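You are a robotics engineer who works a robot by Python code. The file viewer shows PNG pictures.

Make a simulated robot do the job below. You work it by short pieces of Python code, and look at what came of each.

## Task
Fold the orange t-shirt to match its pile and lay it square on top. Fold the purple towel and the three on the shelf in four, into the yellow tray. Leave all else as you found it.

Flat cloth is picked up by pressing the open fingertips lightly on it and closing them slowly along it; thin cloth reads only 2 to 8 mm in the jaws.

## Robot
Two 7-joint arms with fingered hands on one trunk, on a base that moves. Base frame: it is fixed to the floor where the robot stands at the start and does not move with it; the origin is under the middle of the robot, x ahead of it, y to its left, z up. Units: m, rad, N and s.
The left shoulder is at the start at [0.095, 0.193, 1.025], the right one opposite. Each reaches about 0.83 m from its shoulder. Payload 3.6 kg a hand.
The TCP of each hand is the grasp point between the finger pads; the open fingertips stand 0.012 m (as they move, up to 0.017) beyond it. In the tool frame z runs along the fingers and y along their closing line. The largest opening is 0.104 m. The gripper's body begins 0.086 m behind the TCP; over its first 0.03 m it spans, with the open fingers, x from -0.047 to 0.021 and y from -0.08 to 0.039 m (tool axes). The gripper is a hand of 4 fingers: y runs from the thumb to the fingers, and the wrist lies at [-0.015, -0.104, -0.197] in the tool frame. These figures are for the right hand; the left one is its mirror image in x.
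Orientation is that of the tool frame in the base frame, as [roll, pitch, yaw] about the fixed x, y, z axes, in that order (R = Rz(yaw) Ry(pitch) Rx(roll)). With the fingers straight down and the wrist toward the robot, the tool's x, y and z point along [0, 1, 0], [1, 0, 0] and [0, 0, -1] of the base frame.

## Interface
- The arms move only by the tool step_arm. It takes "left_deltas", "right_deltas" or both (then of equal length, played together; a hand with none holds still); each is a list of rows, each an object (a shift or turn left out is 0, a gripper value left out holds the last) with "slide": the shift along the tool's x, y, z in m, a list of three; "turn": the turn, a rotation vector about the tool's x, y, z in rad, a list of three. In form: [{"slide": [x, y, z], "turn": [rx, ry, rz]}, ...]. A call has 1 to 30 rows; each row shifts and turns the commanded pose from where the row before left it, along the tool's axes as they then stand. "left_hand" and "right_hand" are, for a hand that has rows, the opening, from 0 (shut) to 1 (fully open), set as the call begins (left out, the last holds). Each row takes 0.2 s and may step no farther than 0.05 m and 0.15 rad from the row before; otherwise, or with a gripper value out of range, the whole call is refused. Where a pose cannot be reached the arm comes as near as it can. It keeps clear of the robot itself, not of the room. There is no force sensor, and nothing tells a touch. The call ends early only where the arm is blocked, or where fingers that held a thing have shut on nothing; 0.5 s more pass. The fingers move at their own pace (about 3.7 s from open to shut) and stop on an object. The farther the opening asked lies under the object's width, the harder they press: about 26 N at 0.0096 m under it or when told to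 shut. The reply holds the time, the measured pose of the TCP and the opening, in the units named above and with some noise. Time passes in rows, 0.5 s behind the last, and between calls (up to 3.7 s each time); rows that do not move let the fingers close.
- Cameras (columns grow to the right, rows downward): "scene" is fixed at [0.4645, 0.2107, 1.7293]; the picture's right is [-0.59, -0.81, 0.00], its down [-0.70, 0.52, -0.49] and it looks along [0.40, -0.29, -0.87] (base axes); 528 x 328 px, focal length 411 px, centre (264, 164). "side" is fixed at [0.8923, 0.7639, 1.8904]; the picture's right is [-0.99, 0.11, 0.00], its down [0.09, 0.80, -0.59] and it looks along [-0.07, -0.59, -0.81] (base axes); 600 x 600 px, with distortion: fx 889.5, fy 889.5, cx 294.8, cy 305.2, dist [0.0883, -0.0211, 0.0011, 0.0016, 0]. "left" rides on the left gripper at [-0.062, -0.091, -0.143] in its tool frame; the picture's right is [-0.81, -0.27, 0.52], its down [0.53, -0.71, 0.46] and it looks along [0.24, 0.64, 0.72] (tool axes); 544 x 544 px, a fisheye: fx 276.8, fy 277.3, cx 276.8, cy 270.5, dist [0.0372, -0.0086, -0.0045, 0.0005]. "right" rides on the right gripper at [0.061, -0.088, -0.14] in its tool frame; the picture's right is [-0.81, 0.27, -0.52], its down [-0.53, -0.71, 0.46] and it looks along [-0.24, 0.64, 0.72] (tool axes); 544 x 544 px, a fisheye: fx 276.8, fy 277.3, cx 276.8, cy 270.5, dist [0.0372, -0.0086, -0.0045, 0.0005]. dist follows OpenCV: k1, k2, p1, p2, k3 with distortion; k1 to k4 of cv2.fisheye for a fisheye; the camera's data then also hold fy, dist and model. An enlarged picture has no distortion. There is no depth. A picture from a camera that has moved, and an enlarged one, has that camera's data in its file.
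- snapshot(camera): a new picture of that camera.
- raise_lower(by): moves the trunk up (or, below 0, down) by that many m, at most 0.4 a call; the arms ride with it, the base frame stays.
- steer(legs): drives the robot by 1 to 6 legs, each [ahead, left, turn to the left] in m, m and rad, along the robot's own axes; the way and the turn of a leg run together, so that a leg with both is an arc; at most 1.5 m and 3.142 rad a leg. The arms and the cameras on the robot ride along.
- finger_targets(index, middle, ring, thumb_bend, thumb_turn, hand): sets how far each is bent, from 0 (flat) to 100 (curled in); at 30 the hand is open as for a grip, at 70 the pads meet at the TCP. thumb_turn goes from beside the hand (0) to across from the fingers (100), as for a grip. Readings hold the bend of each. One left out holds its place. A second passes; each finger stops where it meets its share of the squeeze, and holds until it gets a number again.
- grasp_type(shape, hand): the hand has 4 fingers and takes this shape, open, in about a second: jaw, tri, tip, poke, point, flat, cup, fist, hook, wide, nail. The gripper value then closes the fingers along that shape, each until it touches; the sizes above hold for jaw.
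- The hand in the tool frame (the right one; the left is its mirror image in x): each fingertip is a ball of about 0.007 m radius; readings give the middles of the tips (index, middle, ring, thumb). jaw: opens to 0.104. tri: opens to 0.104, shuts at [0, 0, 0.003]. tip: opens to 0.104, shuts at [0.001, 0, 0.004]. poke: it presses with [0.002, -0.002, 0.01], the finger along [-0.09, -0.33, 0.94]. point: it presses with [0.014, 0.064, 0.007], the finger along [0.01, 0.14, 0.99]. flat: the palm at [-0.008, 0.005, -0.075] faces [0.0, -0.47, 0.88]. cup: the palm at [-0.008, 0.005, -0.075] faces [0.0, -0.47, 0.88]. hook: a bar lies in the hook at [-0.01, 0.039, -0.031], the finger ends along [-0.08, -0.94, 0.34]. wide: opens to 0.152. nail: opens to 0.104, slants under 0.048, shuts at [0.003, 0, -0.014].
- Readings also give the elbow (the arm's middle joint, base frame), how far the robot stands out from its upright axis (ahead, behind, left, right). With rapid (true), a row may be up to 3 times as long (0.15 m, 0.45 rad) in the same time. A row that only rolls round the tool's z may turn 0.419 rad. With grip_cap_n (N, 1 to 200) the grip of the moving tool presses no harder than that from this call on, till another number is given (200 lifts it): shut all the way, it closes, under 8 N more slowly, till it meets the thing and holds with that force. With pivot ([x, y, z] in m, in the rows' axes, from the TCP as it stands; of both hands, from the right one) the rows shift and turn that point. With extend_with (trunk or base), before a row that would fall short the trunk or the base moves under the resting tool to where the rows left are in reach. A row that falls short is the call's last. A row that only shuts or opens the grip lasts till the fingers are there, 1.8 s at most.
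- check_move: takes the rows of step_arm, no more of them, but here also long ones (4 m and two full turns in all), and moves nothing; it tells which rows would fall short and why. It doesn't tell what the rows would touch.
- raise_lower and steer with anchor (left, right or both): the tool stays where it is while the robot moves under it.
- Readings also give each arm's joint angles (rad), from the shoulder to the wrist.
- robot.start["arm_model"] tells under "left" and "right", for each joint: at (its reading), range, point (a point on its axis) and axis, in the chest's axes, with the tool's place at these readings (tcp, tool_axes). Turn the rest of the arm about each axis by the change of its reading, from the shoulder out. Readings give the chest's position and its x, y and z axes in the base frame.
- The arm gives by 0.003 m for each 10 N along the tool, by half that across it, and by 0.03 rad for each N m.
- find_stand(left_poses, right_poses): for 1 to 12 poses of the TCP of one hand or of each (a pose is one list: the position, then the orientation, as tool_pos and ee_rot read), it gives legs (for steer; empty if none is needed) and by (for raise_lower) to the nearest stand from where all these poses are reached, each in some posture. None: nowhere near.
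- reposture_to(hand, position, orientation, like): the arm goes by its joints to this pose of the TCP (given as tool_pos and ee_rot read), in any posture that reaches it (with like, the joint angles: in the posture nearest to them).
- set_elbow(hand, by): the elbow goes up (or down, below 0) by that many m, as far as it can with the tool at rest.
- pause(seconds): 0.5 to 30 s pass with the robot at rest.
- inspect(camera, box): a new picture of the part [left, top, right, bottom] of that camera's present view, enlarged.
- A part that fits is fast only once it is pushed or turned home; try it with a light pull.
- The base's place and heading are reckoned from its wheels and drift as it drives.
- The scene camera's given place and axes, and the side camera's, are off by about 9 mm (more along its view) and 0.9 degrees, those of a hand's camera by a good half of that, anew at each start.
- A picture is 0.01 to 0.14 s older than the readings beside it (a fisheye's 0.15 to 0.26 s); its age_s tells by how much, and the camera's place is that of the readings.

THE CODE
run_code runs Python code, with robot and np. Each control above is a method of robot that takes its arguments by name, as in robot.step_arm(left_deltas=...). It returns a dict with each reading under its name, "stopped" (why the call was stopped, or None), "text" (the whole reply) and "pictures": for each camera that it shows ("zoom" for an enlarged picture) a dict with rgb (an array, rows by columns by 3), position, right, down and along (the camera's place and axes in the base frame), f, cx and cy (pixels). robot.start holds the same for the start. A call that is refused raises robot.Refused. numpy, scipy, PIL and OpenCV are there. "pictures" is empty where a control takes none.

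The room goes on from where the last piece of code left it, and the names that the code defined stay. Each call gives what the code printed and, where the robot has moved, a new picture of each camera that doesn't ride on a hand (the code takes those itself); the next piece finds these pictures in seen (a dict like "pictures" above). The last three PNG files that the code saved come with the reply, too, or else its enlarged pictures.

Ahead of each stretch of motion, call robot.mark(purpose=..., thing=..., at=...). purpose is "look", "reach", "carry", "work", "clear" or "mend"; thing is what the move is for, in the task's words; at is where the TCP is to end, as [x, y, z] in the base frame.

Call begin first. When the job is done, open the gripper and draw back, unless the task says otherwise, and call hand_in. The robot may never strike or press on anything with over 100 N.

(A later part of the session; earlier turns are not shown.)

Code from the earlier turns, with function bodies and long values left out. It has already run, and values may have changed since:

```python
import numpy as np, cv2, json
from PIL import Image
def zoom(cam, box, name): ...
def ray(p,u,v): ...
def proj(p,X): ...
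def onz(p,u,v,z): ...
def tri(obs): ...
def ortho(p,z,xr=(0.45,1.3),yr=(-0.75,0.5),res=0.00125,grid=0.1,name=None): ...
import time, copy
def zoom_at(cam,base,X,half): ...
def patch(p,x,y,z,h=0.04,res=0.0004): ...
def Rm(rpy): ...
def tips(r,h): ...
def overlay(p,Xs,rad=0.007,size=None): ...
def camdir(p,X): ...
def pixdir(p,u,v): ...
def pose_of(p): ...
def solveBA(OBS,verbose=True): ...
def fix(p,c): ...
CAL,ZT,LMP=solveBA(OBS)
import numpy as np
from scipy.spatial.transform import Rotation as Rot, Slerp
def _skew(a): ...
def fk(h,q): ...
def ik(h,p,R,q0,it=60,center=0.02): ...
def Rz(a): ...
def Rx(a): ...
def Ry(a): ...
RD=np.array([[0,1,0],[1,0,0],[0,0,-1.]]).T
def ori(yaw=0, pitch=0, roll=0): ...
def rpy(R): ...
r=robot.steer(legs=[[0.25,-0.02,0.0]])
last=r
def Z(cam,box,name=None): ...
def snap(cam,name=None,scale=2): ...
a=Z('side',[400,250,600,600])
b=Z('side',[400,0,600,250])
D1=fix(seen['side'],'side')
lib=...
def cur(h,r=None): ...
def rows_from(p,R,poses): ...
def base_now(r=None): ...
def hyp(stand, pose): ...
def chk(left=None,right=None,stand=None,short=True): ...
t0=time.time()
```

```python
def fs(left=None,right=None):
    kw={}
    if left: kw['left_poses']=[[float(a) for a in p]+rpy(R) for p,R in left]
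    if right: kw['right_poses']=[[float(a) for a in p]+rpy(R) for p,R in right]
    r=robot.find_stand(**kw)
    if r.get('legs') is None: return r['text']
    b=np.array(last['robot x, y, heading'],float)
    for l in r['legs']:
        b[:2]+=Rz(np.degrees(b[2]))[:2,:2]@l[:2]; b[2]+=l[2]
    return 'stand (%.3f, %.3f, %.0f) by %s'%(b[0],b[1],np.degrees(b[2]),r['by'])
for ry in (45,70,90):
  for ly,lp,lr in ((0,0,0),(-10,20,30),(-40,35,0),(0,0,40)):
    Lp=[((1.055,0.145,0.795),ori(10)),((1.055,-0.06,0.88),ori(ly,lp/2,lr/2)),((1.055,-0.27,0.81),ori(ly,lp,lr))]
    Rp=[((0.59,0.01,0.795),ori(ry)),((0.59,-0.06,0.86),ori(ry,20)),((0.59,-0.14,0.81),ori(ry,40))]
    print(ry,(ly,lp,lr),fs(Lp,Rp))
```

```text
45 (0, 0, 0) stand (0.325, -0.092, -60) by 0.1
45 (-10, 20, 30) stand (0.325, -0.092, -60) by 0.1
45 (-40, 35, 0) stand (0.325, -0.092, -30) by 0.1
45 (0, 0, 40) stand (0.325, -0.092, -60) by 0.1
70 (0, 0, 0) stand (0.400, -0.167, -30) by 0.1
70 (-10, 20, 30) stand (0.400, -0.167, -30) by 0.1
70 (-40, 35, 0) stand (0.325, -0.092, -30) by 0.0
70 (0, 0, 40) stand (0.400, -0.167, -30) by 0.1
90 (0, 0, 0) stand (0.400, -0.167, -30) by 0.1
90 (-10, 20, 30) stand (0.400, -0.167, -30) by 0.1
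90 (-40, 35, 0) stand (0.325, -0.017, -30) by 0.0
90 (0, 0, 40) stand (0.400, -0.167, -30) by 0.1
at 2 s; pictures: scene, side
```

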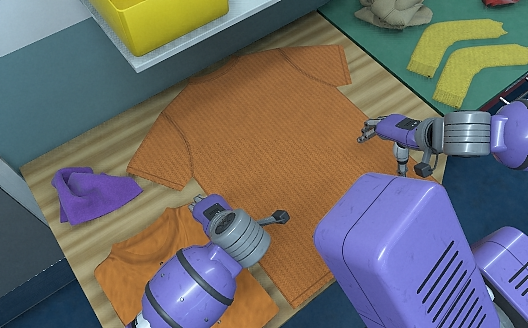

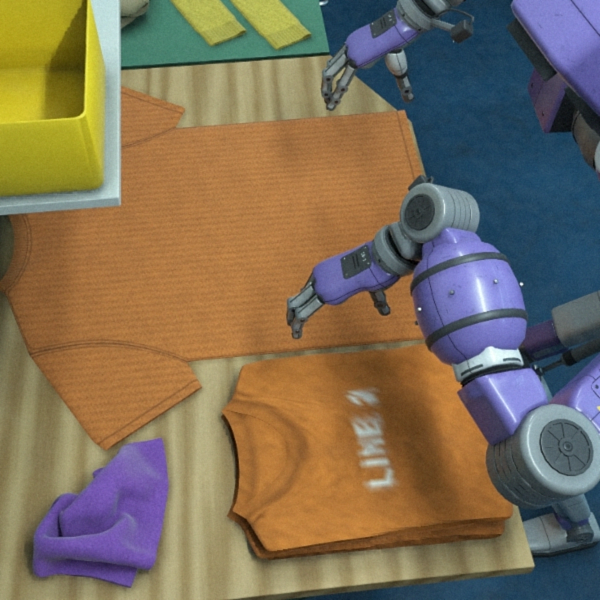

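```python
robot.mark(purpose='reach',thing='orange t-shirt',at=[0.758,0.088,0.925])
r=robot.raise_lower(by=0.1,anchor='both'); print(r['text']); last=r
```

```text
time_s: 4.4
left_tool_pos: [0.7579, 0.0878, 0.924]
left_ee_rot: [-3.141, 0.002, 1.571]
left_opening: 0.1037
left_shape: jaw
left_bend: [30.0, 30.0, 30.0, 30.0, 97.0]
left_fingertips: [[-0.0057, 0.0576, 0.0035], [0.011, 0.0588, 0.0036], [0.0284, 0.0601, 0.0001], [-0.0003, -0.0588, 0.0021]]
left_joint angles: [1.976, 0.798, -1.398, 2.168, 0.897, -1.536, 1.335]
left_elbow: [0.565, 0.377, 1.09]
right_tool_pos: [0.6687, -0.2626, 0.9783]
right_ee_rot: [-3.142, -0.002, 1.569]
right_opening: 0.1037
right_shape: jaw
right_bend: [30.0, 30.0, 30.0, 30.0, 97.0]
right_fingertips: [[0.006, 0.0581, 0.0035], [-0.0104, 0.0579, 0.0033], [-0.0283, 0.0586, -0.0003], [-0.0006, -0.0593, 0.0017]]
right_joint angles: [0.367, 2.032, 0.258, 2.478, 1.255, -0.951, 1.262]
right_elbow: [0.382, -0.488, 1.257]
trunk travel left (down, up): [-0.353, 0.183]
robot x, y, heading: [0.2503, -0.0167, -0.001]
stands out: [0.58, 0.27, 0.46, 0.54]
chest position: [0.3112, -0.019, 1.1297]
chest axes: [[0.8525, 0.0, -0.5228], [0.0001, 1.0, 0.0], [0.5228, 0.0, 0.8525]]
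at 4 s; pictures: scene, side
```

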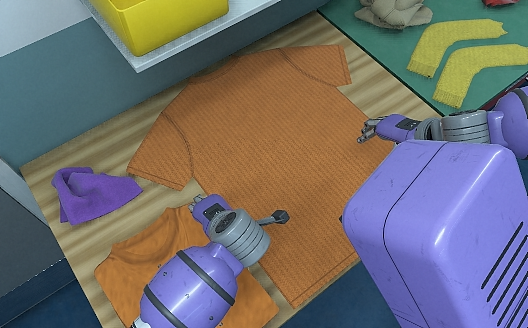

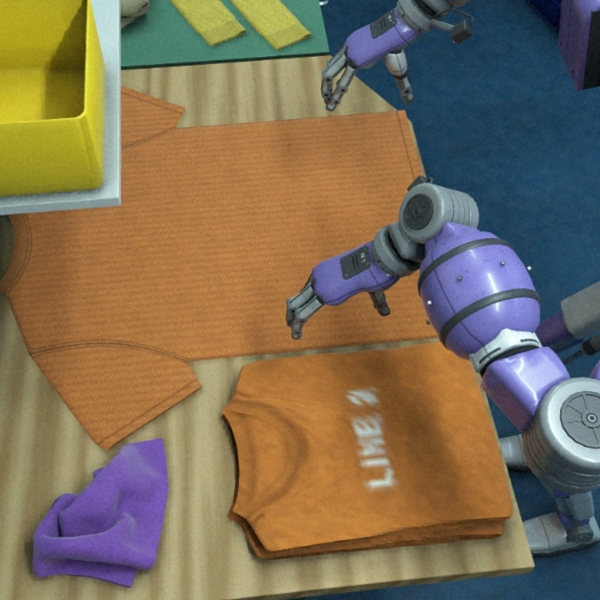

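```python
def relpose(stand,pose):
    b=last['robot x, y, heading']; Rb=Rz(stand[2]-np.degrees(b[2]))
    return np.array([stand[0],stand[1],0])+Rb@(np.array(pose[0])-[b[0],b[1],0]), Rb@pose[1]
for stand in [(0.33,-0.1,-30),(0.33,-0.1,-45),(0.36,-0.12,-35),(0.36,-0.05,-35),(0.33,-0.05,-45),(0.36,-0.15,-45)]:
  for ry in (60,85):
    Lp=[((0.95,0.14,0.86),ori(5)),((1.055,0.145,0.795),ori(10)),((1.055,0.05,0.88),ori(0,5,5)),((1.055,-0.12,0.88),ori(-10,15,15)),((1.055,-0.27,0.81),ori(-10,20,30))]
    Rp=[((0.63,-0.12,0.87),ori(ry-40)),((0.59,0.01,0.795),ori(ry)),((0.59,-0.02,0.85),ori(ry,10)),((0.59,-0.08,0.85),ori(ry,25)),((0.59,-0.14,0.81),ori(ry,40))]
    print(stand,ry, chk(Lp,Rp,stand))
```

```text
(0.33, -0.1, -30) 60 right hand would fall short: row 1, 2, 3, 4, 5 (row 1: joint 4 at its end (1 is at the shoulder); short by 0.398 m and 0.82 rad; another posture of the arm reaches the last pose)
(0.33, -0.1, -30) 85 right hand would fall short: row 1, 2, 3, 4, 5 (row 1: joint 4 at its end (1 is at the shoulder); short by 0.398 m and 1.239 rad; another posture of the arm reaches the last pose)
(0.33, -0.1, -45) 60 right hand would fall short: row 1, 2, 3, 4, 5 (row 1: joint 4 at its end (1 is at the shoulder); short by 0.476 m and 1.1 rad; another posture of the arm reaches the last pose)
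(0.33, -0.1, -45) 85 right hand would fall short: row 1, 2, 3, 4, 5 (row 1: joint 4 at its end (1 is at the shoulder); short by 0.474 m and 1.501 rad; another posture of the arm reaches the last pose)
(0.36, -0.12, -35) 60 right hand would fall short: row 1, 2, 3, 4, 5 (row 1: joint 4 at its end (1 is at the shoulder); short by 0.441 m and 0.925 rad; another posture of the arm reaches the last pose)
(0.36, -0.12, -35) 85 right hand would fall short: row 1, 2, 3, 4, 5 (row 1: joint 4 at its end (1 is at the shoulder); short by 0.438 m and 1.326 rad; another posture of the arm reaches the last pose)
(0.36, -0.05, -35) 60 right hand would fall short: row 1, 2, 3, 4, 5 (row 1: joint 4 at its end (1 is at the shoulder); short by 0.372 m and 0.908 rad; another posture of the arm reaches the last pose)
(0.36, -0.05, -35) 85 right hand would fall short: row 1, 2, 3, 4, 5 (row 1: joint 4 at its end (1 is at the shoulder); short by 0.371 m and 1.309 rad; another posture of the arm reaches the last pose)
(0.33, -0.05, -45) 60 right hand would fall short: row 1, 2, 3, 4, 5 (row 1: joint 4 at its end (1 is at the shoulder); short by 0.429 m and 1.082 rad; another posture of the arm reaches the last pose)
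(0.33, -0.05, -45) 85 right hand would fall short: row 1, 2, 3, 4, 5 (row 1: joint 4 at its end (1 is at the shoulder); short by 0.427 m and 1.484 rad; another posture of the arm reaches the last pose)
(0.36, -0.15, -45) 60 left hand would fall short: row 1 (row 1: joint 4 at its end (1 is at the shoulder); short by 0.409 m and 0.593 rad; another posture of the arm reaches the last pose) | right hand would fall short: row 1, 2, 3, 4, 5 (row 1: joint 4 at its end (1 is at the shoulder); short by 0.515 m and 1.1 rad; another posture of the arm reaches the last pose)
(0.36, -0.15, -45) 85 left hand would fall short: row 1 (row 1: joint 4 at its end (1 is at the shoulder); short by 0.409 m and 0.593 rad; another posture of the arm reaches the last pose) | right hand would fall short: row 1, 2, 3, 4, 5 (row 1: joint 4 at its end (1 is at the shoulder); short by 0.511 m and 1.518 rad; another posture of the arm reaches the last pose)
at 4 s; pictures: scene, side
```

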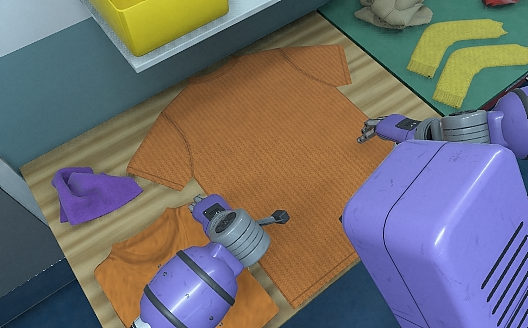

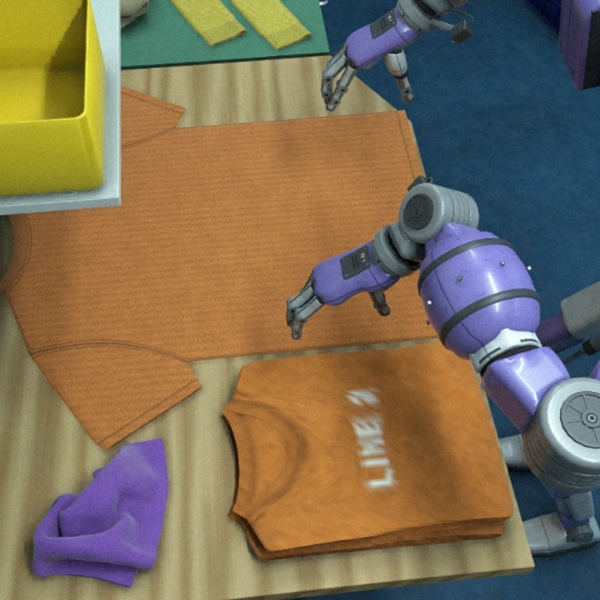

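```python
def chest_of(stand=None,r=None):
    r=r or last
    c=np.array(r['chest position']); A=np.array(r['chest axes']).T
    U,_,Vt=np.linalg.svd(A); A=U@Vt
    if stand is None: return c,A
    return relpose(stand,(c,A))
def interp(a,b,t):
    return a[0]*(1-t)+np.array(b[0])*t, Rot.from_rotvec(t*Rot.from_matrix(b[1]@a[1].T).as_rotvec()).as_matrix()@a[1]
def track(h,poses,stand=None,q=None,show=True,n=5):
    c,A=chest_of(stand); q=np.array(last[h+'_joint angles'] if q is None else q)
    x,Rc,_,_=fk(h,q); prev=(c+A@x,A@Rc); out=[]
    for ps in poses:
        worst=0
        for t in np.linspace(0,1,n+1)[1:]:
            p,R_=interp(prev,ps,t); q,e,P=ik(h,A.T@(p-c),A.T@R_,q,it=30); worst=max(worst,e)
        prev=(np.array(ps[0],float),ps[1]); W=c+P@A.T; out.append((q.copy(),worst,W))
        if show: print(h,np.round(ps[0],2),'err %.3f'%worst,q.round(2),'elbow',W[3].round(2),'wrist',W[5].round(2))
    return out
for stand in [(0.33,-0.1,-30),(0.33,-0.1,-45),(0.36,-0.12,-35),(0.36,-0.05,-35),(0.33,-0.05,-45)]:
  for ry in (60,85):
    l0=relpose(stand,((0.85,0.15,0.9),ori(10))); r0=relpose(stand,((0.74,-0.15,0.88),ori(35)))
    Lp=[l0,((1.055,0.145,0.795),ori(10)),((1.055,0.05,0.88),ori(0,5,5)),((1.055,-0.12,0.88),ori(-10,15,15)),((1.055,-0.27,0.81),ori(-10,20,30))]
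    Rp=[r0,((0.59,0.01,0.795),ori(ry)),((0.59,-0.02,0.85),ori(ry,10)),((0.59,-0.08,0.85),ori(ry,25)),((0.59,-0.14,0.81),ori(ry,40))]
    print(stand,ry, chk(Lp,Rp,stand))
    if stand==(0.36,-0.05,-35): track('right',Rp,stand); track('left',Lp,stand)
```

```text
(0.33, -0.1, -30) 60 right hand would fall short: row 2, 3, 4, 5 (row 2: joint 1, 2 at its end (1 is at the shoulder); short by 0.252 m and 0.489 rad; another posture of the arm reaches the last pose)
(0.33, -0.1, -30) 85 right hand would fall short: row 2, 3, 4, 5 (row 2: joint 1, 2 at its end (1 is at the shoulder); short by 0.241 m and 0.681 rad; another posture of the arm reaches the last pose)
(0.33, -0.1, -45) 60 right hand would fall short: row 2, 3, 4, 5 (row 2: joint 1, 2 at its end (1 is at the shoulder); short by 0.311 m and 0.681 rad; another posture of the arm reaches the last pose)
(0.33, -0.1, -45) 85 right hand would fall short: row 2, 3, 4, 5 (row 2: joint 1, 2 at its end (1 is at the shoulder); short by 0.301 m and 0.89 rad; another posture of the arm reaches the last pose)
(0.36, -0.12, -35) 60 right hand would fall short: row 2, 3, 4, 5 (row 2: joint 1, 2 at its end (1 is at the shoulder); short by 0.29 m and 0.559 rad; another posture of the arm reaches the last pose)
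(0.36, -0.12, -35) 85 right hand would fall short: row 2, 3, 4, 5 (row 2: joint 1, 2 at its end (1 is at the shoulder); short by 0.278 m and 0.768 rad; another posture of the arm reaches the last pose)
(0.36, -0.05, -35) 60 right hand would fall short: row 2, 3, 4, 5 (row 2: joint 1, 2 at its end (1 is at the shoulder); short by 0.212 m and 0.471 rad; another posture of the arm reaches the last pose)
right [ 0.69 -0.44  0.88] err 0.000 [-0.42  2.31  0.67  2.15  1.07 -0.51  0.97] elbow [ 0.35 -0.55  1.23] wrist [ 0.58 -0.45  1.08]
right [0.59 0.01 0.8 ] err 0.215 [-1.12  2.54  1.09  2.48  0.63 -0.6   0.66] elbow [ 0.44 -0.54  1.08] wrist [ 0.53 -0.27  0.99]
right [ 0.59 -0.02  0.85] err 0.202 [-1.12  2.54  1.19  2.48  0.84 -0.45  0.48] elbow [ 0.44 -0.54  1.08] wrist [ 0.54 -0.27  1.01]
right [ 0.59 -0.08  0.85] err 0.123 [-1.12  2.54  1.03  2.48  0.1  -0.32  1.06] elbow [ 0.44 -0.54  1.08] wrist [ 0.52 -0.27  0.98]
right [ 0.59 -0.14  0.81] err 0.021 [-1.1   2.52  0.65  2.29 -1.66 -0.48  2.56] elbow [ 0.43 -0.54  1.08] wrist [ 0.5  -0.33  0.89]
left [ 0.95 -0.26  0.9 ] err 0.000 [ 1.85  0.77 -1.28  1.81  0.81 -1.45  1.17] elbow [0.84 0.09 1.06] wrist [ 0.86 -0.2   1.1 ]
left [1.06 0.14 0.8 ] err 0.000 [ 1.31  1.56 -1.17  1.69  0.84 -0.87  1.29] elbow [0.74 0.3  1.11] wrist [0.95 0.14 0.99]
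left [1.06 0.05 0.88] err 0.000 [ 1.37  1.43 -0.91  1.87  0.76 -1.23  1.13] elbow [0.76 0.28 1.09] wrist [0.93 0.05 1.07]
left [ 1.06 -0.12  0.88] err 0.000 [ 1.52  0.91 -1.01  1.79  0.3  -1.55  1.08] elbow [0.81 0.15 1.01] wrist [ 0.9  -0.13  1.04]
left [ 1.06 -0.27  0.81] err 0.000 [ 1.58  0.23 -1.13  1.02 -0.14 -1.56  1.06] elbow [ 0.78 -0.06  0.97] wrist [ 0.88 -0.33  0.94]
(0.36, -0.05, -35) 85 right hand would fall short: row 2, 3, 4, 5 (row 2: joint 1, 2 at its end (1 is at the shoulder); short by 0.2 m and 0.628 rad; another posture of the arm reaches the last pose)
right [ 0.69 -0.44  0.88] err 0.000 [-0.42  2.31  0.67  2.15  1.07 -0.51  0.97] elbow [ 0.35 -0.55  1.23] wrist [ 0.58 -0.45  1.08]
right [0.59 0.01 0.8 ] err 0.217 [-1.12  2.54  1.14  2.48  1.16 -0.5  -0.13] elbow [ 0.44 -0.54  1.08] wrist [ 0.53 -0.27  1.  ]
right [ 0.59 -0.02  0.85] err 0.201 [-1.12  2.54  1.25  2.48  1.38 -0.47 -0.25] elbow [ 0.44 -0.54  1.08] wrist [ 0.54 -0.27  1.03]
right [ 0.59 -0.08  0.85] err 0.121 [-1.12  2.54  1.31  2.31  1.72 -0.42 -0.69] elbow [ 0.45 -0.54  1.08] wrist [ 0.59 -0.29  1.03]
right [ 0.59 -0.14  0.81] err 0.060 [-1.12  2.49  1.01  2.15  2.83 -0.45 -1.89] elbow [ 0.43 -0.54  1.08] wrist [ 0.58 -0.34  0.94]
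left [ 0.95 -0.26  0.9 ] err 0.000 [ 1.85  0.77 -1.28  1.81  0.81 -1.45  1.17] elbow [0.84 0.09 1.06] wrist [ 0.86 -0.2   1.1 ]
left [1.06 0.14 0.8 ] err 0.000 [ 1.31  1.56 -1.17  1.69  0.84 -0.87  1.29] elbow [0.74 0.3  1.11] wrist [0.95 0.14 0.99]
left [1.06 0.05 0.88] err 0.000 [ 1.37  1.43 -0.91  1.87  0.76 -1.23  1.13] elbow [0.76 0.28 1.09] wrist [0.93 0.05 1.07]
left [ 1.06 -0.12  0.88] err 0.000 [ 1.52  0.91 -1.01  1.79  0.3  -1.55  1.08] elbow [0.81 0.15 1.01] wrist [ 0.9  -0.13  1.04]
left [ 1.06 -0.27  0.81] err 0.000 [ 1.58  0.23 -1.13  1.02 -0.14 -1.56  1.06] elbow [ 0.78 -0.06  0.97] wrist [ 0.88 -0.33  0.94]
(0.33, -0.05, -45) 60 right hand would fall short: row 2, 3, 4, 5 (row 2: joint 1, 2 at its end (1 is at the shoulder); short by 0.259 m and 0.628 rad; another posture of the arm reaches the last pose)
(0.33, -0.05, -45) 85 right hand would fall short: row 2, 3, 4, 5 (row 2: joint 1, 2 at its end (1 is at the shoulder); short by 0.251 m and 0.82 rad; another posture of the arm reaches the last pose)
at 4 s; pictures: scene, side
```

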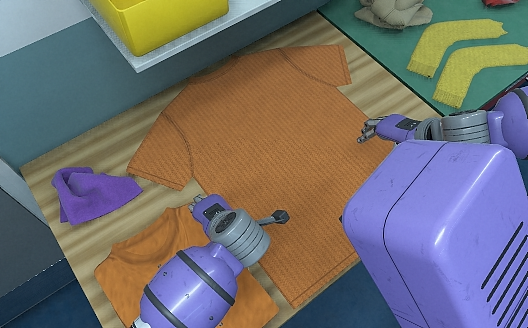

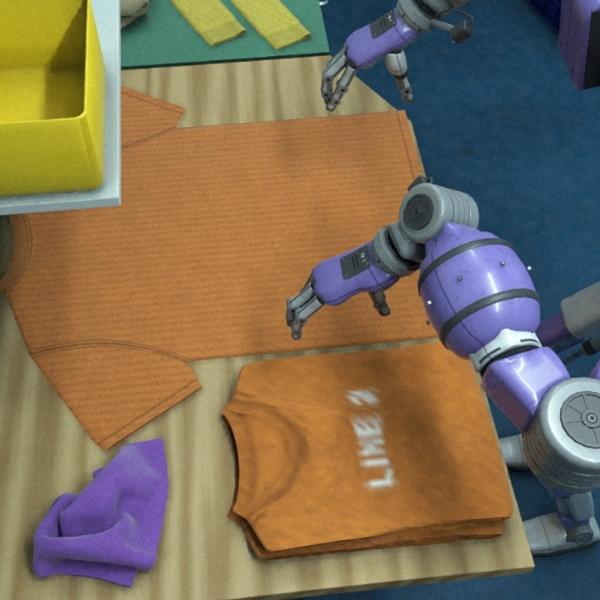

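```python
QN=np.array([1.6,0.9,-1.3,2.1,0.8,-1.3,1.3])
def track2(h,poses,stand=None,q0=QN,show=True):
    c,A=chest_of(stand); p,R_=poses[0]
    q,e,P=ik(h,A.T@(np.array(p)-c),A.T@R_,q0,it=80)
    return track(h,poses,stand,q,show)
for stand in [(0.33,-0.1,-30),(0.36,-0.08,-30),(0.33,-0.1,-45),(0.36,-0.05,-35)]:
  print(stand)
  for ry in (80,):
    Lp=[((1.055,0.145,0.795),ori(10)),((1.055,-0.12,0.88),ori(-10,15,15)),((1.055,-0.27,0.81),ori(-10,20,30))]
    Rp=[((0.59,-0.03,0.88),ori(ry)),((0.59,0.01,0.795),ori(ry)),((0.59,-0.08,0.85),ori(ry,25)),((0.59,-0.14,0.81),ori(ry,40))]
    track2('right',Rp,stand); track2('left',Lp,stand)
```

```text
(0.33, -0.1, -30)
right [ 0.59 -0.03  0.88] err 0.000 [ 1.79 -0.04 -1.53  2.15  1.17 -1.17  0.25] elbow [ 0.58 -0.42  1.02] wrist [ 0.59 -0.14  1.08]
right [0.59 0.01 0.8 ] err 0.000 [ 1.55 -0.11 -1.67  1.98  0.93 -1.13  0.16] elbow [ 0.55 -0.38  0.95] wrist [ 0.59 -0.1   0.99]
right [ 0.59 -0.08  0.85] err 0.000 [ 1.4   0.43 -1.42  2.26  1.22 -0.78 -0.31] elbow [ 0.44 -0.51  0.93] wrist [ 0.57 -0.26  0.98]
right [ 0.59 -0.14  0.81] err 0.000 [ 1.02  0.63 -1.15  2.09  1.82 -0.78 -1.18] elbow [ 0.33 -0.52  0.89] wrist [ 0.57 -0.35  0.89]
left [1.06 0.14 0.8 ] err 0.000 [ 1.31  1.41 -1.04  1.45  0.93 -0.85  0.99] elbow [0.7  0.26 1.08] wrist [0.95 0.14 0.99]
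left [ 1.06 -0.12  0.88] err 0.000 [ 1.55  0.89 -1.01  1.69  0.33 -1.42  0.98] elbow [0.77 0.13 1.01] wrist [ 0.9  -0.13  1.04]
left [ 1.06 -0.27  0.81] err 0.000 [ 1.59  0.23 -1.12  0.99 -0.14 -1.46  1.02] elbow [ 0.75 -0.07  0.97] wrist [ 0.88 -0.33  0.94]
(0.36, -0.08, -30)
right [ 0.59 -0.03  0.88] err 0.000 [ 1.79  0.03 -1.54  2.29  1.13 -1.19  0.32] elbow [ 0.6  -0.42  1.02] wrist [ 0.59 -0.14  1.08]
right [0.59 0.01 0.8 ] err 0.000 [ 1.54 -0.04 -1.7   2.12  0.88 -1.16  0.23] elbow [ 0.57 -0.38  0.95] wrist [ 0.59 -0.1   0.99]
right [ 0.59 -0.08  0.85] err 0.000 [ 1.4   0.55 -1.46  2.37  1.21 -0.74 -0.29] elbow [ 0.45 -0.51  0.94] wrist [ 0.57 -0.26  0.98]
right [ 0.59 -0.14  0.81] err 0.000 [ 1.    0.76 -1.15  2.17  1.89 -0.75 -1.25] elbow [ 0.33 -0.51  0.9 ] wrist [ 0.57 -0.35  0.89]
left [1.06 0.14 0.8 ] err 0.000 [ 1.27  1.47 -1.05  1.62  0.85 -0.89  1.16] elbow [0.72 0.29 1.09] wrist [0.95 0.14 0.99]
left [ 1.06 -0.12  0.88] err 0.000 [ 1.54  0.86 -1.03  1.78  0.3  -1.52  1.04] elbow [0.8  0.14 1.01] wrist [ 0.9  -0.13  1.04]
left [ 1.06 -0.27  0.81] err 0.000 [ 1.57  0.2  -1.15  1.05 -0.15 -1.55  1.04] elbow [ 0.78 -0.06  0.97] wrist [ 0.88 -0.33  0.94]
(0.33, -0.1, -45)
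right [ 0.59 -0.03  0.88] err 0.000 [ 1.77 -0.26 -1.56  1.99  1.28 -1.15  0.04] elbow [ 0.52 -0.41  1.02] wrist [ 0.59 -0.14  1.08]
right [0.59 0.01 0.8 ] err 0.000 [ 1.49 -0.32 -1.71  1.83  1.04 -1.14 -0.06] elbow [ 0.5  -0.37  0.95] wrist [ 0.59 -0.1   0.99]
right [ 0.59 -0.08  0.85] err 0.000 [ 1.37  0.17 -1.42  2.08  1.39 -0.92 -0.53] elbow [ 0.39 -0.47  0.91] wrist [ 0.57 -0.26  0.98]
right [ 0.59 -0.14  0.81] err 0.000 [ 1.07  0.34 -1.18  1.9   1.78 -1.01 -1.18] elbow [ 0.31 -0.46  0.86] wrist [ 0.57 -0.35  0.89]
left [1.06 0.14 0.8 ] err 0.000 [ 1.1   1.81 -1.26  1.51  1.06 -0.48  1.25] elbow [0.73 0.21 1.16] wrist [0.95 0.14 0.99]
left [ 1.06 -0.12  0.88] err 0.000 [ 1.26  1.33 -0.83  1.87  0.43 -1.36  1.16] elbow [0.78 0.14 1.06] wrist [ 0.9  -0.13  1.04]
left [ 1.06 -0.27  0.81] err 0.000 [ 1.42  0.64 -0.98  1.33 -0.1  -1.6   1.05] elbow [ 0.79 -0.05  0.96] wrist [ 0.88 -0.33  0.94]
(0.36, -0.05, -35)
right [ 0.59 -0.03  0.88] err 0.000 [ 1.78  0.07 -1.52  2.29  1.21 -1.17  0.19] elbow [ 0.56 -0.42  1.02] wrist [ 0.59 -0.14  1.08]
right [0.59 0.01 0.8 ] err 0.000 [ 1.54 -0.01 -1.68  2.13  0.95 -1.14  0.11] elbow [ 0.54 -0.38  0.95] wrist [ 0.59 -0.1   0.99]
right [ 0.59 -0.08  0.85] err 0.000 [ 1.39  0.55 -1.4   2.32  1.41 -0.8  -0.5 ] elbow [ 0.41 -0.49  0.94] wrist [ 0.57 -0.26  0.98]
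right [ 0.59 -0.14  0.81] err 0.000 [ 0.98  0.69 -1.06  2.08  1.93 -0.93 -1.29] elbow [ 0.31 -0.47  0.89] wrist [ 0.57 -0.35  0.89]
left [1.06 0.14 0.8 ] err 0.000 [ 1.22  1.56 -1.07  1.69  0.83 -0.87  1.29] elbow [0.74 0.3  1.11] wrist [0.95 0.14 0.99]
left [ 1.06 -0.12  0.88] err 0.000 [ 1.51  0.91 -1.    1.79  0.3  -1.56  1.07] elbow [0.81 0.15 1.01] wrist [ 0.9  -0.13  1.04]
left [ 1.06 -0.27  0.81] err 0.000 [ 1.58  0.23 -1.13  1.02 -0.14 -1.56  1.06] elbow [ 0.78 -0.06  0.97] wrist [ 0.88 -0.33  0.94]
at 4 s; pictures: none, as the robot has not moved
```

```python
lib=r'''
from scipy.interpolate import PchipInterpolator
ODO=np.zeros(3)   # true = Rz(ODO[2]) told + ODO[:2]
def W(p,R=None):
    Ro=Rz(np.degrees(ODO[2])); q=Ro@np.array(p,float)+[ODO[0],ODO[1],0]
    return q if R is None else (q,Ro@R)
def Winv(p,R):
    Ro=Rz(np.degrees(ODO[2])); return Ro.T@(np.array(p,float)-[ODO[0],ODO[1],0]),Ro.T@R
def meas(h,r=None):
    r=r or last; return W(r[h+'_tool_pos'],Rm(r[h+'_ee_rot']))
CMD={}
def sync(*hs):
    for h in hs or ('left','right'): CMD[h]=(np.array(last[h+'_tool_pos']),Rm(last[h+'_ee_rot']))
def cur(h): return W(*CMD[h])
def wtips(h,r=None):
    r=r or last; p,R=meas(h,r); return p+np.array(r[h+'_fingertips'])@R.T
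def stand_now():
    b=last['robot x, y, heading']; p=W([b[0],b[1],0]); return np.array([p[0],p[1],np.degrees(b[2]+ODO[2])])
def hyp(stand,pose):
    b=stand_now(); Rb=Rz(b[2]-stand[2])
    return np.array([b[0],b[1],0])+Rb@(np.array(pose[0])-[stand[0],stand[1],0]), Rb@pose[1]
def relpose(stand,pose):
    b=stand_now(); Rb=Rz(stand[2]-b[2])
    return np.array([stand[0],stand[1],0])+Rb@(np.array(pose[0])-[b[0],b[1],0]), Rb@pose[1]
def chest_of(stand=None):
    A=np.array(last['chest axes']).T; U,_,Vt=np.linalg.svd(A); c=W(last['chest position'],U@Vt)
    return c if stand is None else relpose(stand,c)
def fix(p,c):
    q=dict(p); R_=np.stack([p['right'],p['down'],p['along']],1)
    pos=p['position']+R_@CAL[c][:3]; R2=R_@Rot.from_rotvec(CAL[c][3:]).as_matrix()
    if c in ('left','right'): pos,R2=W(pos,R2)
    q['position']=pos; q['right'],q['down'],q['along']=R2.T; q['raw']=p; q['cam']=c; return q
def angs(R):
    M=R@RD.T; a=Rot.from_matrix(M).as_euler('ZYX',degrees=True); return np.array([a[0],-a[1],a[2]])
def status(hs=('left','right')):
    print('t',last['time_s'],'stopped',last['stopped'],'stand',stand_now().round(3),'trunk',last['trunk travel left (down, up)'])
    for h in hs:
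        p,R=meas(h); c=cur(h)
        print(' ',h,p.round(4),angs(R).round(1),'err',((p-c[0])*1000).round(1),'open',last[h+'_opening'],'bend',last[h+'_bend'],'tipz',(wtips(h)[:,2]-0.007).round(4),'q',np.round(last[h+'_joint angles'],2),'elb',W(last[h+'_elbow']).round(2))
def dense(paths,v=0.04,w=0.13,n=None,ease=True):
    # paths: {hand:[poses]} (same count); smooth curve through them, shared timing
    P={h:[cur(h)]+[(np.array(p,float),R) for p,R in ps] for h,ps in paths.items()}
    m=len(next(iter(P.values())))
    vv=np.broadcast_to(v,(m-1,))
    d=[max(1e-3,max(max(np.linalg.norm(Q[i+1][0]-Q[i][0])/vv[i],Rot.from_matrix(Q[i].__getitem__(1).T@Q[i+1][1]).magnitude()/w) for Q in P.values())) for i in range(m-1)]
    s=np.concatenate([[0],np.cumsum(d)]); N=n or max(1,int(np.ceil(s[-1]+(1 if ease and s[-1]>2 else 0))))
    while True:
        u=np.arange(N+1)/N
        if ease and N>3:
            sp=np.ones(N); sp[0]=sp[-1]=0.5; u=np.concatenate([[0],np.cumsum(sp)])/sp.sum()
        t=np.clip(u*s[-1],0,s[-1]); out={}; ok=True
        for h,Q in P.items():
            X=PchipInterpolator(s,np.array([q[0] for q in Q]))(t); Rs=Slerp(s,Rot.from_matrix([q[1] for q in Q]))(t)
            out[h]=[(X[i],Rs[i].as_matrix()) for i in range(1,N+1)]
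            if np.linalg.norm(np.diff(X,axis=0),axis=1).max()>0.0495 or (Rs[:-1].inv()*Rs[1:]).magnitude().max()>0.148: ok=False
        if ok: return out
        N+=1
def play(D,lh=None,rh=None,**kw):
    global last
    N=len(next(iter(D.values()))); k=int(np.ceil(N/30)); i0=0
    for j in range(k):
        i1=int(round(N*(j+1)/k)); a={}
        for h,ps in D.items():
            a[h+'_deltas']=rows_from(*cur(h),ps[i0:i1])
        if j==0:
            if lh is not None: a['left_hand']=float(lh)
            if rh is not None: a['right_hand']=float(rh)
        r=robot.step_arm(**a,**kw); last=r
        for h,ps in D.items(): CMD[h]=Winv(*ps[i1-1])
        extra=[l for l in r['text'].split('\n') if not l.startswith(('time_s','left_','right_','trunk travel','robot x','stands out','chest'))]
        if extra: print('NOTE',extra)
        bad=[h for h in D if np.linalg.norm(meas(h)[0]-cur(h)[0])>0.012]
        if r['stopped'] or bad:
            print('STOPPED',r['stopped'],bad,[((meas(h)[0]-cur(h)[0])*1000).round(1) for h in D]); sync(*D); return False
        i0=i1
    return True
def checkD(D,stand=None):
    N=len(next(iter(D.values()))); idx=sorted(set(np.linspace(0,N-1,min(N,30)).round().astype(int)))
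    return chk(**{h:[ps[i] for i in idx] for h,ps in D.items()},stand=stand)
def go(left=None,right=None,lh=None,rh=None,v=0.04,w=0.13,n=None,check=True,hold=0,**kw):
    D=dense({h:ps for h,ps in (('left',left),('right',right)) if ps is not None},v,w,n)
    if hold: D={h:ps+[ps[-1]]*hold for h,ps in D.items()}
    if check:
        t=checkD(D)
        if 'short' in t or 'REFUSED' in t: print('NOT MOVED:',t); return False
    return play(D,lh,rh,**kw)
def drive(x,y,hd,anchor=None):
    global last
    b=stand_now(); dth=np.radians(hd-b[2]); d=Rz(b[2])[:2,:2].T@(np.array([x,y])-b[:2])
    if abs(dth)>1e-4:
        M=np.array([[np.sin(dth),np.cos(dth)-1],[1-np.cos(dth),np.sin(dth)]])/dth; d=np.linalg.solve(M,d)
    kw={'anchor':anchor} if anchor else {}
    last=robot.steer(legs=[[float(d[0]),float(d[1]),float(dth)]],**kw); sync()
    extra=[l for l in last['text'].split('\n') if not l.startswith(('time_s','left_','right_','trunk travel','robot x','stands out','chest'))]
    if extra or last['stopped']: print('NOTE',last['stopped'],extra)
def repost(h,pose,like=None):
    global last
    p,R=Winv(*pose); kw={} if like is None else {'like':[float(a) for a in like]}
    last=robot.reposture_to(hand=h,position=[float(a) for a in p],orientation=rpy(R),**kw); sync(h)
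    if last['stopped']: print('NOTE',last['stopped'])
def mark(purpose,thing,at): robot.mark(purpose=purpose,thing=thing,at=[round(float(a),3) for a in Winv(at,np.eye(3))[0]])
def zoomX(cam,X,half,base=None):
    base=base or snap(cam); u,v=proj(base,X)[0]; H,Wd=base['rgb'].shape[:2]
    if not(0<=u<Wd and 0<=v<H): return None
    return Z(cam,[max(0,u-half),max(0,v-half),min(Wd,u+half),min(H,v+half)])
def lmsheet(items,name='m0.png',h=0.04):
    tiles=[]; bases={}
    for cam,k in items:
        X=LMP[k] if isinstance(k,str) else np.array(k)
        if cam not in bases: bases[cam]=snap(cam)
        b=bases[cam]; half=int(np.clip(1.5*h/np.linalg.norm(X-b['position'])*b['f'],25,110))
        p=zoomX(cam,X,half,b)
        im=np.ascontiguousarray(patch(p,X[0],X[1],X[2],h,h/150)) if p is not None else np.zeros((300,300,3),np.uint8)
        for a,bb in (((150,135),(150,146)),((150,154),(150,165)),((135,150),(146,150)),((154,150),(165,150))): cv2.line(im,a,bb,(0,255,0),1)
        cv2.putText(im,str(k)+' '+cam,(2,12),0,0.45,(255,255,255),1); im[:,0]=255; im[0]=255; tiles.append(im)
    while len(tiles)%4: tiles.append(np.zeros((300,300,3),np.uint8))
    Image.fromarray(np.vstack([np.hstack(tiles[i:i+4]) for i in range(0,len(tiles),4)])).save(name)
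'''
open('lib3.py','w').write(lib); exec(lib); sync()
mark('reach','orange t-shirt',[1.055,0.145,0.86])
drive(0.33,-0.10,-30); status()
lmsheet([('left','pitR'),('left','slRn'),('left','slRf'),('left','tCh'),('right','hemR'),('right','pitR'),('right','tCh'),('right','pitL')])
```

```text
t 6.6 stopped None stand [  0.324  -0.1   -29.908] trunk [-0.352, 0.184]
  left [ 0.8205 -0.2616  0.9247] [-29.9   0.   -0.1] err [0. 0. 0.] open 0.1037 bend [30.0, 30.0, 30.0, 30.0, 97.0] tipz [0.9142 0.9141 0.9176 0.9156] q [ 1.98  0.8  -1.4   2.17  0.9  -1.54  1.34] elb [0.8  0.08 1.09]
  right [ 0.5686 -0.521   0.9786] [-29.9  -0.    0.1] err [0. 0. 0.] open 0.1037 bend [30.0, 30.0, 30.0, 30.0, 97.0] tipz [0.9681 0.9683 0.9718 0.9699] q [ 0.37  2.03  0.26  2.48  1.25 -0.95  1.26] elb [ 0.21 -0.57  1.26]
at 7 s; pictures: scene, side, m0.png
```

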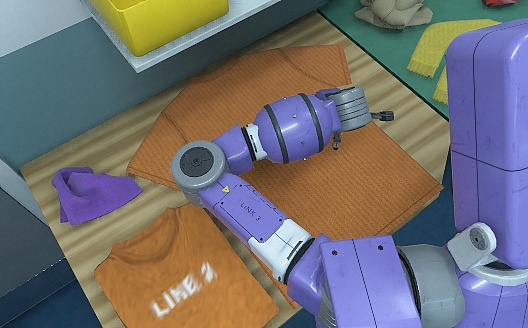

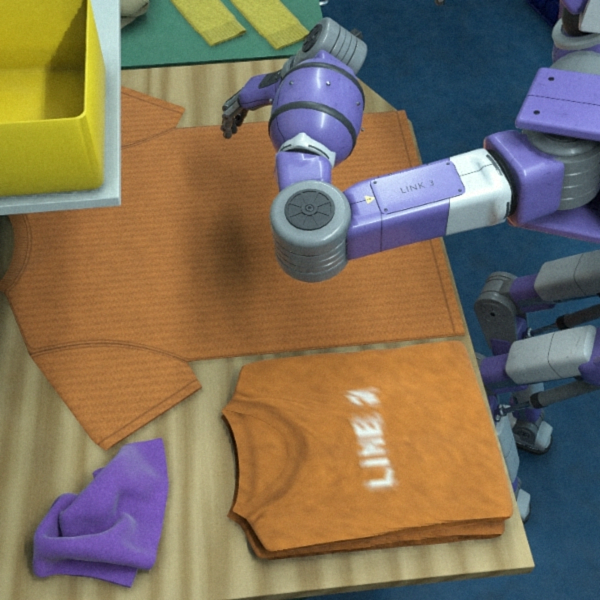

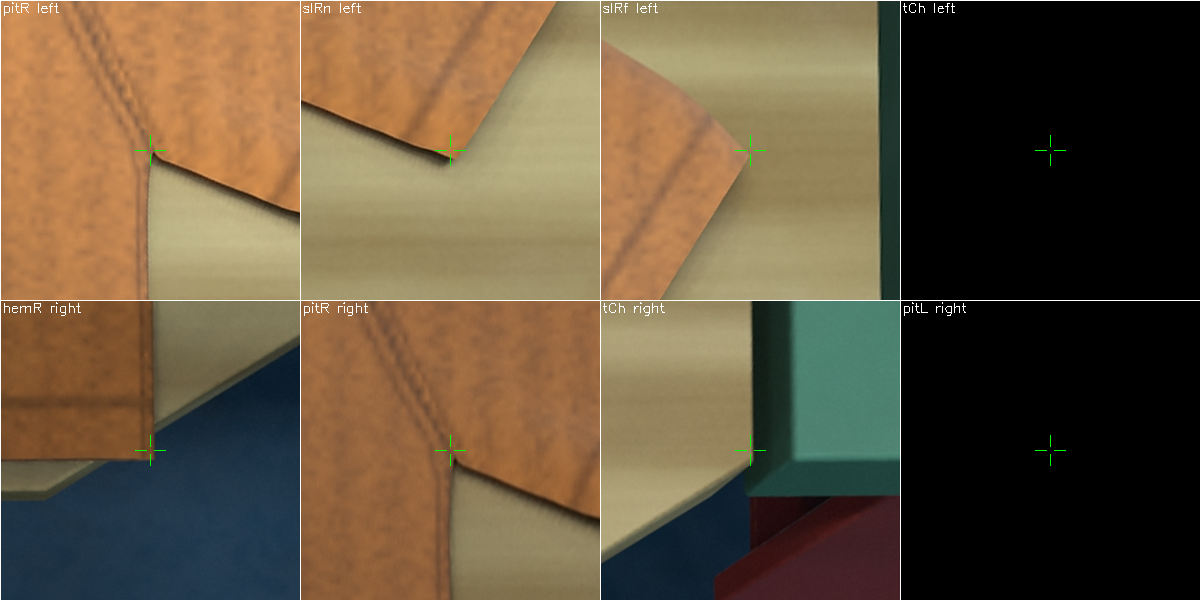

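```python
ODO[:]=[0.002,0.0,0.0]
GL=np.array([1.066,0.140]); YL=22
mark('reach','orange t-shirt, left sleeve',[*GL,0.815])
ok=go(left=[((0.97,0.0,0.89),ori(0)),((*GL,0.825),ori(YL))],lh=0.45,v=0.045); print(ok)
tr=track2('right',[((0.59,0.0,0.85),ori(80))])
print(last['left_fingertips'])
mark('reach','orange t-shirt, left hem corner',[0.59,0.0,0.85])
repost('right',((0.59,0.0,0.85),ori(80)),like=tr[0][0]); status()
a=snap('left'); b=snap('right')
Image.fromarray(np.hstack([a['rgb'],b['rgb']])).save('m0.png')
```

```text
NOTE ["left joints allow a turn about the tool's z of: [1.571, -1.396]"]
True
right [0.59 0.   0.85] err 0.000 [ 1.69 -0.12 -1.58  2.07  1.06 -1.18  0.24] elbow [ 0.57 -0.39  0.99] wrist [ 0.59 -0.11  1.05]
[[-0.0063, 0.0307, 0.0049], [0.0112, 0.031, 0.0043], [0.0272, 0.0304, 0.0001], [0.0, -0.0298, 0.0029]]
t 13.6 stopped None stand [  0.327  -0.1   -29.908] trunk [-0.352, 0.184]
  left [1.0661 0.1399 0.8254] [21.9 -0.1  0.1] err [ 0.1 -0.1  0.4] open 0.0472 bend [52.0, 52.0, 52.0, 52.0, 100.0] tipz [0.8134 0.8141 0.8183 0.8155] q [ 1.78  1.38 -1.47  1.44  0.92 -1.03  1.22] elb [0.72 0.25 1.09]
  right [ 5.904e-01 -7.000e-04  8.501e-01] [80.  -0.1 -0.1] err [0. 0. 0.] open 0.1037 bend [30.0, 30.0, 30.0, 30.0, 97.0] tipz [0.8395 0.8397 0.8434 0.8415] q [ 1.69 -0.12 -1.58  2.07  1.06 -1.18  0.24] elb [ 0.57 -0.39  0.99]
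at 14 s; pictures: scene, side, m0.png
```

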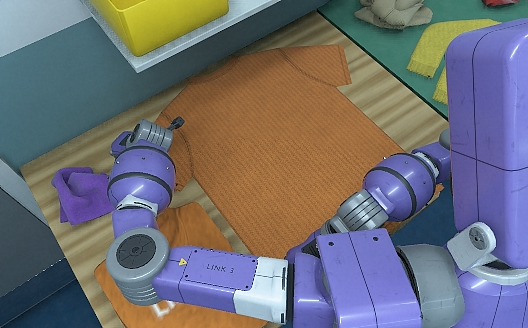

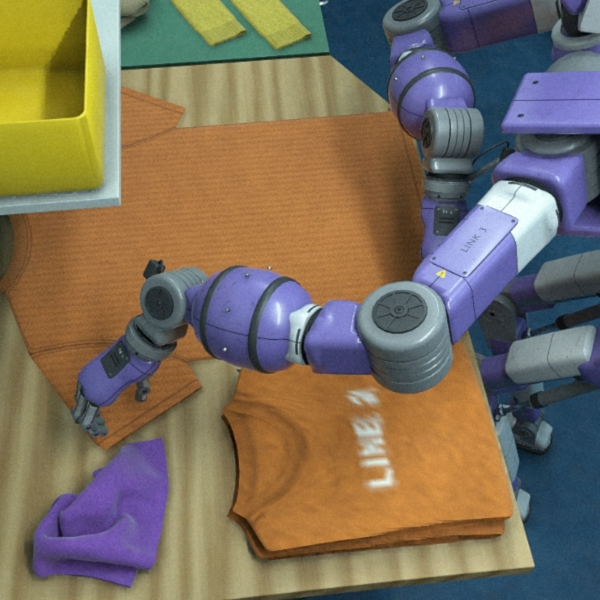

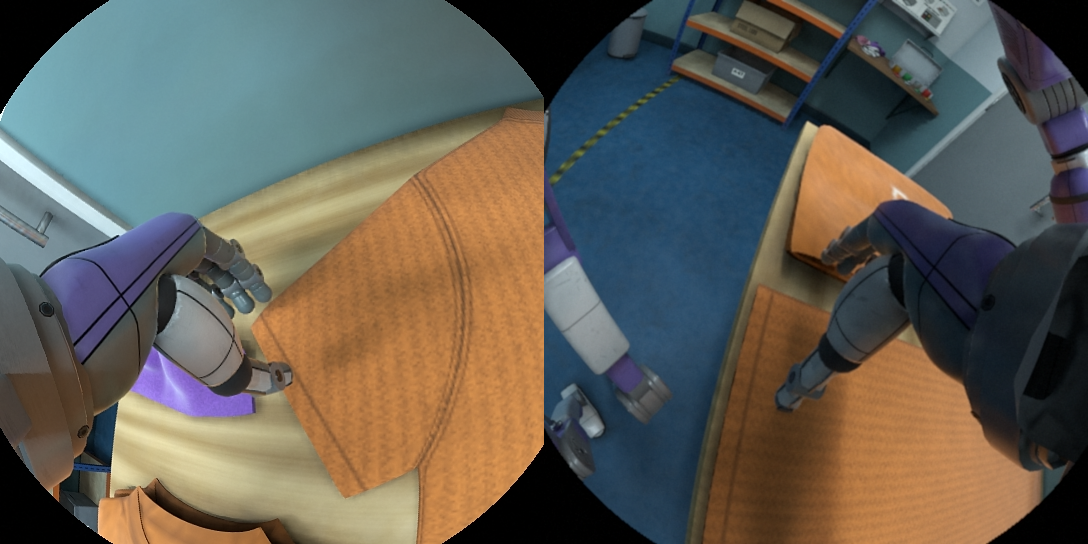

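```python
np.set_printoptions(suppress=True,linewidth=200)
lmsheet([('left','slLf'),('left','slLn'),('left','pitL'),('left','colL'),('right','hemL'),('right','tNL'),('side','slLf'),('side','slLn')],h=0.03)
a=zoomX('left',[*GL,0.80],80); b=zoomX('right',[0.59,0.01,0.79],90)
Image.fromarray(np.hstack([overlay(a,wtips('left')),overlay(b,wtips('right'))])).save('m1.png')
```

```text
at 14 s; pictures: m0.png, m1.png
```

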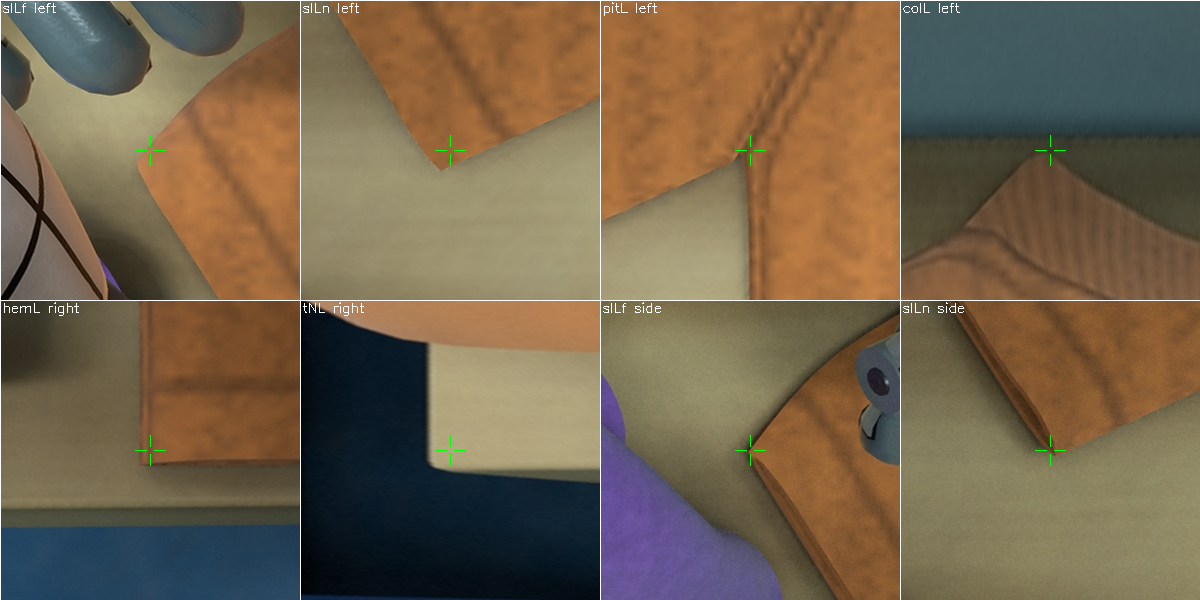

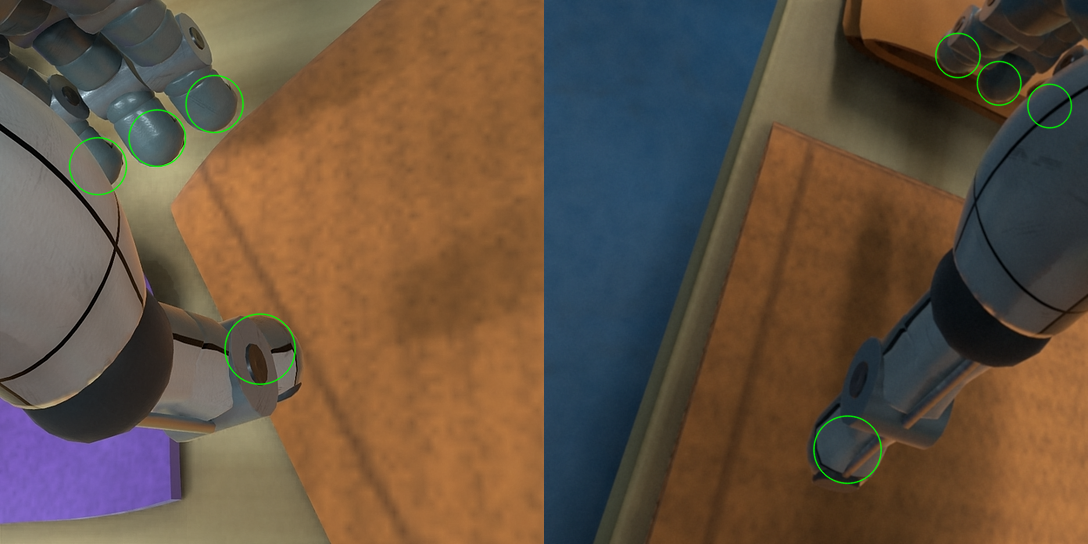

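```python
ODO[:]=[0.004,-0.002,0.0]
GR=np.array([0.583,0.008]); YR=82
mark('reach','orange t-shirt, left sleeve and hem corner',[*GL,0.792])
go(left=[((*GL,0.81),ori(YL,1.5)),((*GL,0.797),ori(YL,1.5))],right=[((*GR,0.82),ori(YR,1.5)),((*GR,0.797),ori(YR,1.5))],rh=0.43,n=11); status()
for z in (0.794,0.791):
    go(left=[((*GL,z),ori(YL,1.5))],right=[((*GR,z),ori(YR,1.5))],check=False); status()
a=zoomX('left',[*GL,0.79],70); b=zoomX('right',[*GR,0.79],70)
Image.fromarray(np.hstack([a['rgb'],b['rgb']])).save('m1.png')
```

```text
NOTE ["left joints allow a turn about the tool's z of: [0.524, -1.396]", "right joints allow a turn about the tool's z of: [0.873, -1.222]"]
t 16.2 stopped None stand [  0.329  -0.102 -29.908] trunk [-0.352, 0.184]
  left [1.0658 0.1399 0.797 ] [21.9  1.6  0.1] err [-0.2 -0.1 -0. ] open 0.0472 bend [52.0, 52.0, 52.0, 52.0, 100.0] tipz [0.7859 0.7866 0.7908 0.7863] q [ 1.71  1.37 -1.49  1.45  0.84 -0.96  1.31] elb [0.72 0.24 1.08]
  right [0.5827 0.0084 0.7969] [81.8  1.6  0.2] err [-0.3  0.4 -0.1] open 0.0446 bend [53.0, 53.0, 53.0, 52.0, 100.0] tipz [0.7867 0.7866 0.7906 0.7859] q [ 1.47 -0.08 -1.63  2.01  0.92 -1.16  0.09] elb [ 0.54 -0.38  0.93]
NOTE ["left joints allow a turn about the tool's z of: [0.524, -1.396]", "right joints allow a turn about the tool's z of: [1.047, -1.222]"]
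t 16.7 stopped None stand [  0.328  -0.102 -29.908] trunk [-0.352, 0.184]
  left [1.0657 0.1398 0.7942] [22.   1.6  0.1] err [-0.3 -0.2  0.2] open 0.047 bend [52.0, 52.0, 52.0, 52.0, 100.0] tipz [0.7831 0.7838 0.788  0.7835] q [ 1.71  1.37 -1.49  1.44  0.83 -0.95  1.32] elb [0.72 0.24 1.08]
  right [0.5826 0.0085 0.7943] [81.8  1.7  0.2] err [-0.4  0.5  0.3] open 0.0446 bend [53.0, 53.0, 53.0, 52.0, 100.0] tipz [0.7842 0.784  0.7881 0.7832] q [ 1.44 -0.08 -1.61  2.01  0.91 -1.18  0.07] elb [ 0.54 -0.38  0.92]
NOTE ["left joints allow a turn about the tool's z of: [0.524, -1.396]", "right joints allow a turn about the tool's z of: [1.047, -1.222]"]
t 17.3 stopped None stand [  0.328  -0.102 -29.908] trunk [-0.352, 0.184]
  left [1.0658 0.1394 0.7936] [22.   1.6  0. ] err [-0.2 -0.6  2.6] open 0.0472 bend [52.0, 52.0, 52.0, 52.0, 100.0] tipz [0.7825 0.7832 0.7873 0.7829] q [ 1.71  1.36 -1.49  1.44  0.84 -0.95  1.32] elb [0.72 0.24 1.08]
  right [0.5824 0.0087 0.7938] [81.8  1.6  0.2] err [-0.6  0.7  2.8] open 0.0448 bend [53.0, 53.0, 53.0, 52.0, 100.0] tipz [0.7836 0.7835 0.7875 0.7828] q [ 1.44 -0.08 -1.62  2.01  0.91 -1.18  0.07] elb [ 0.54 -0.38  0.92]
at 17 s; pictures: scene, side, m1.png
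```

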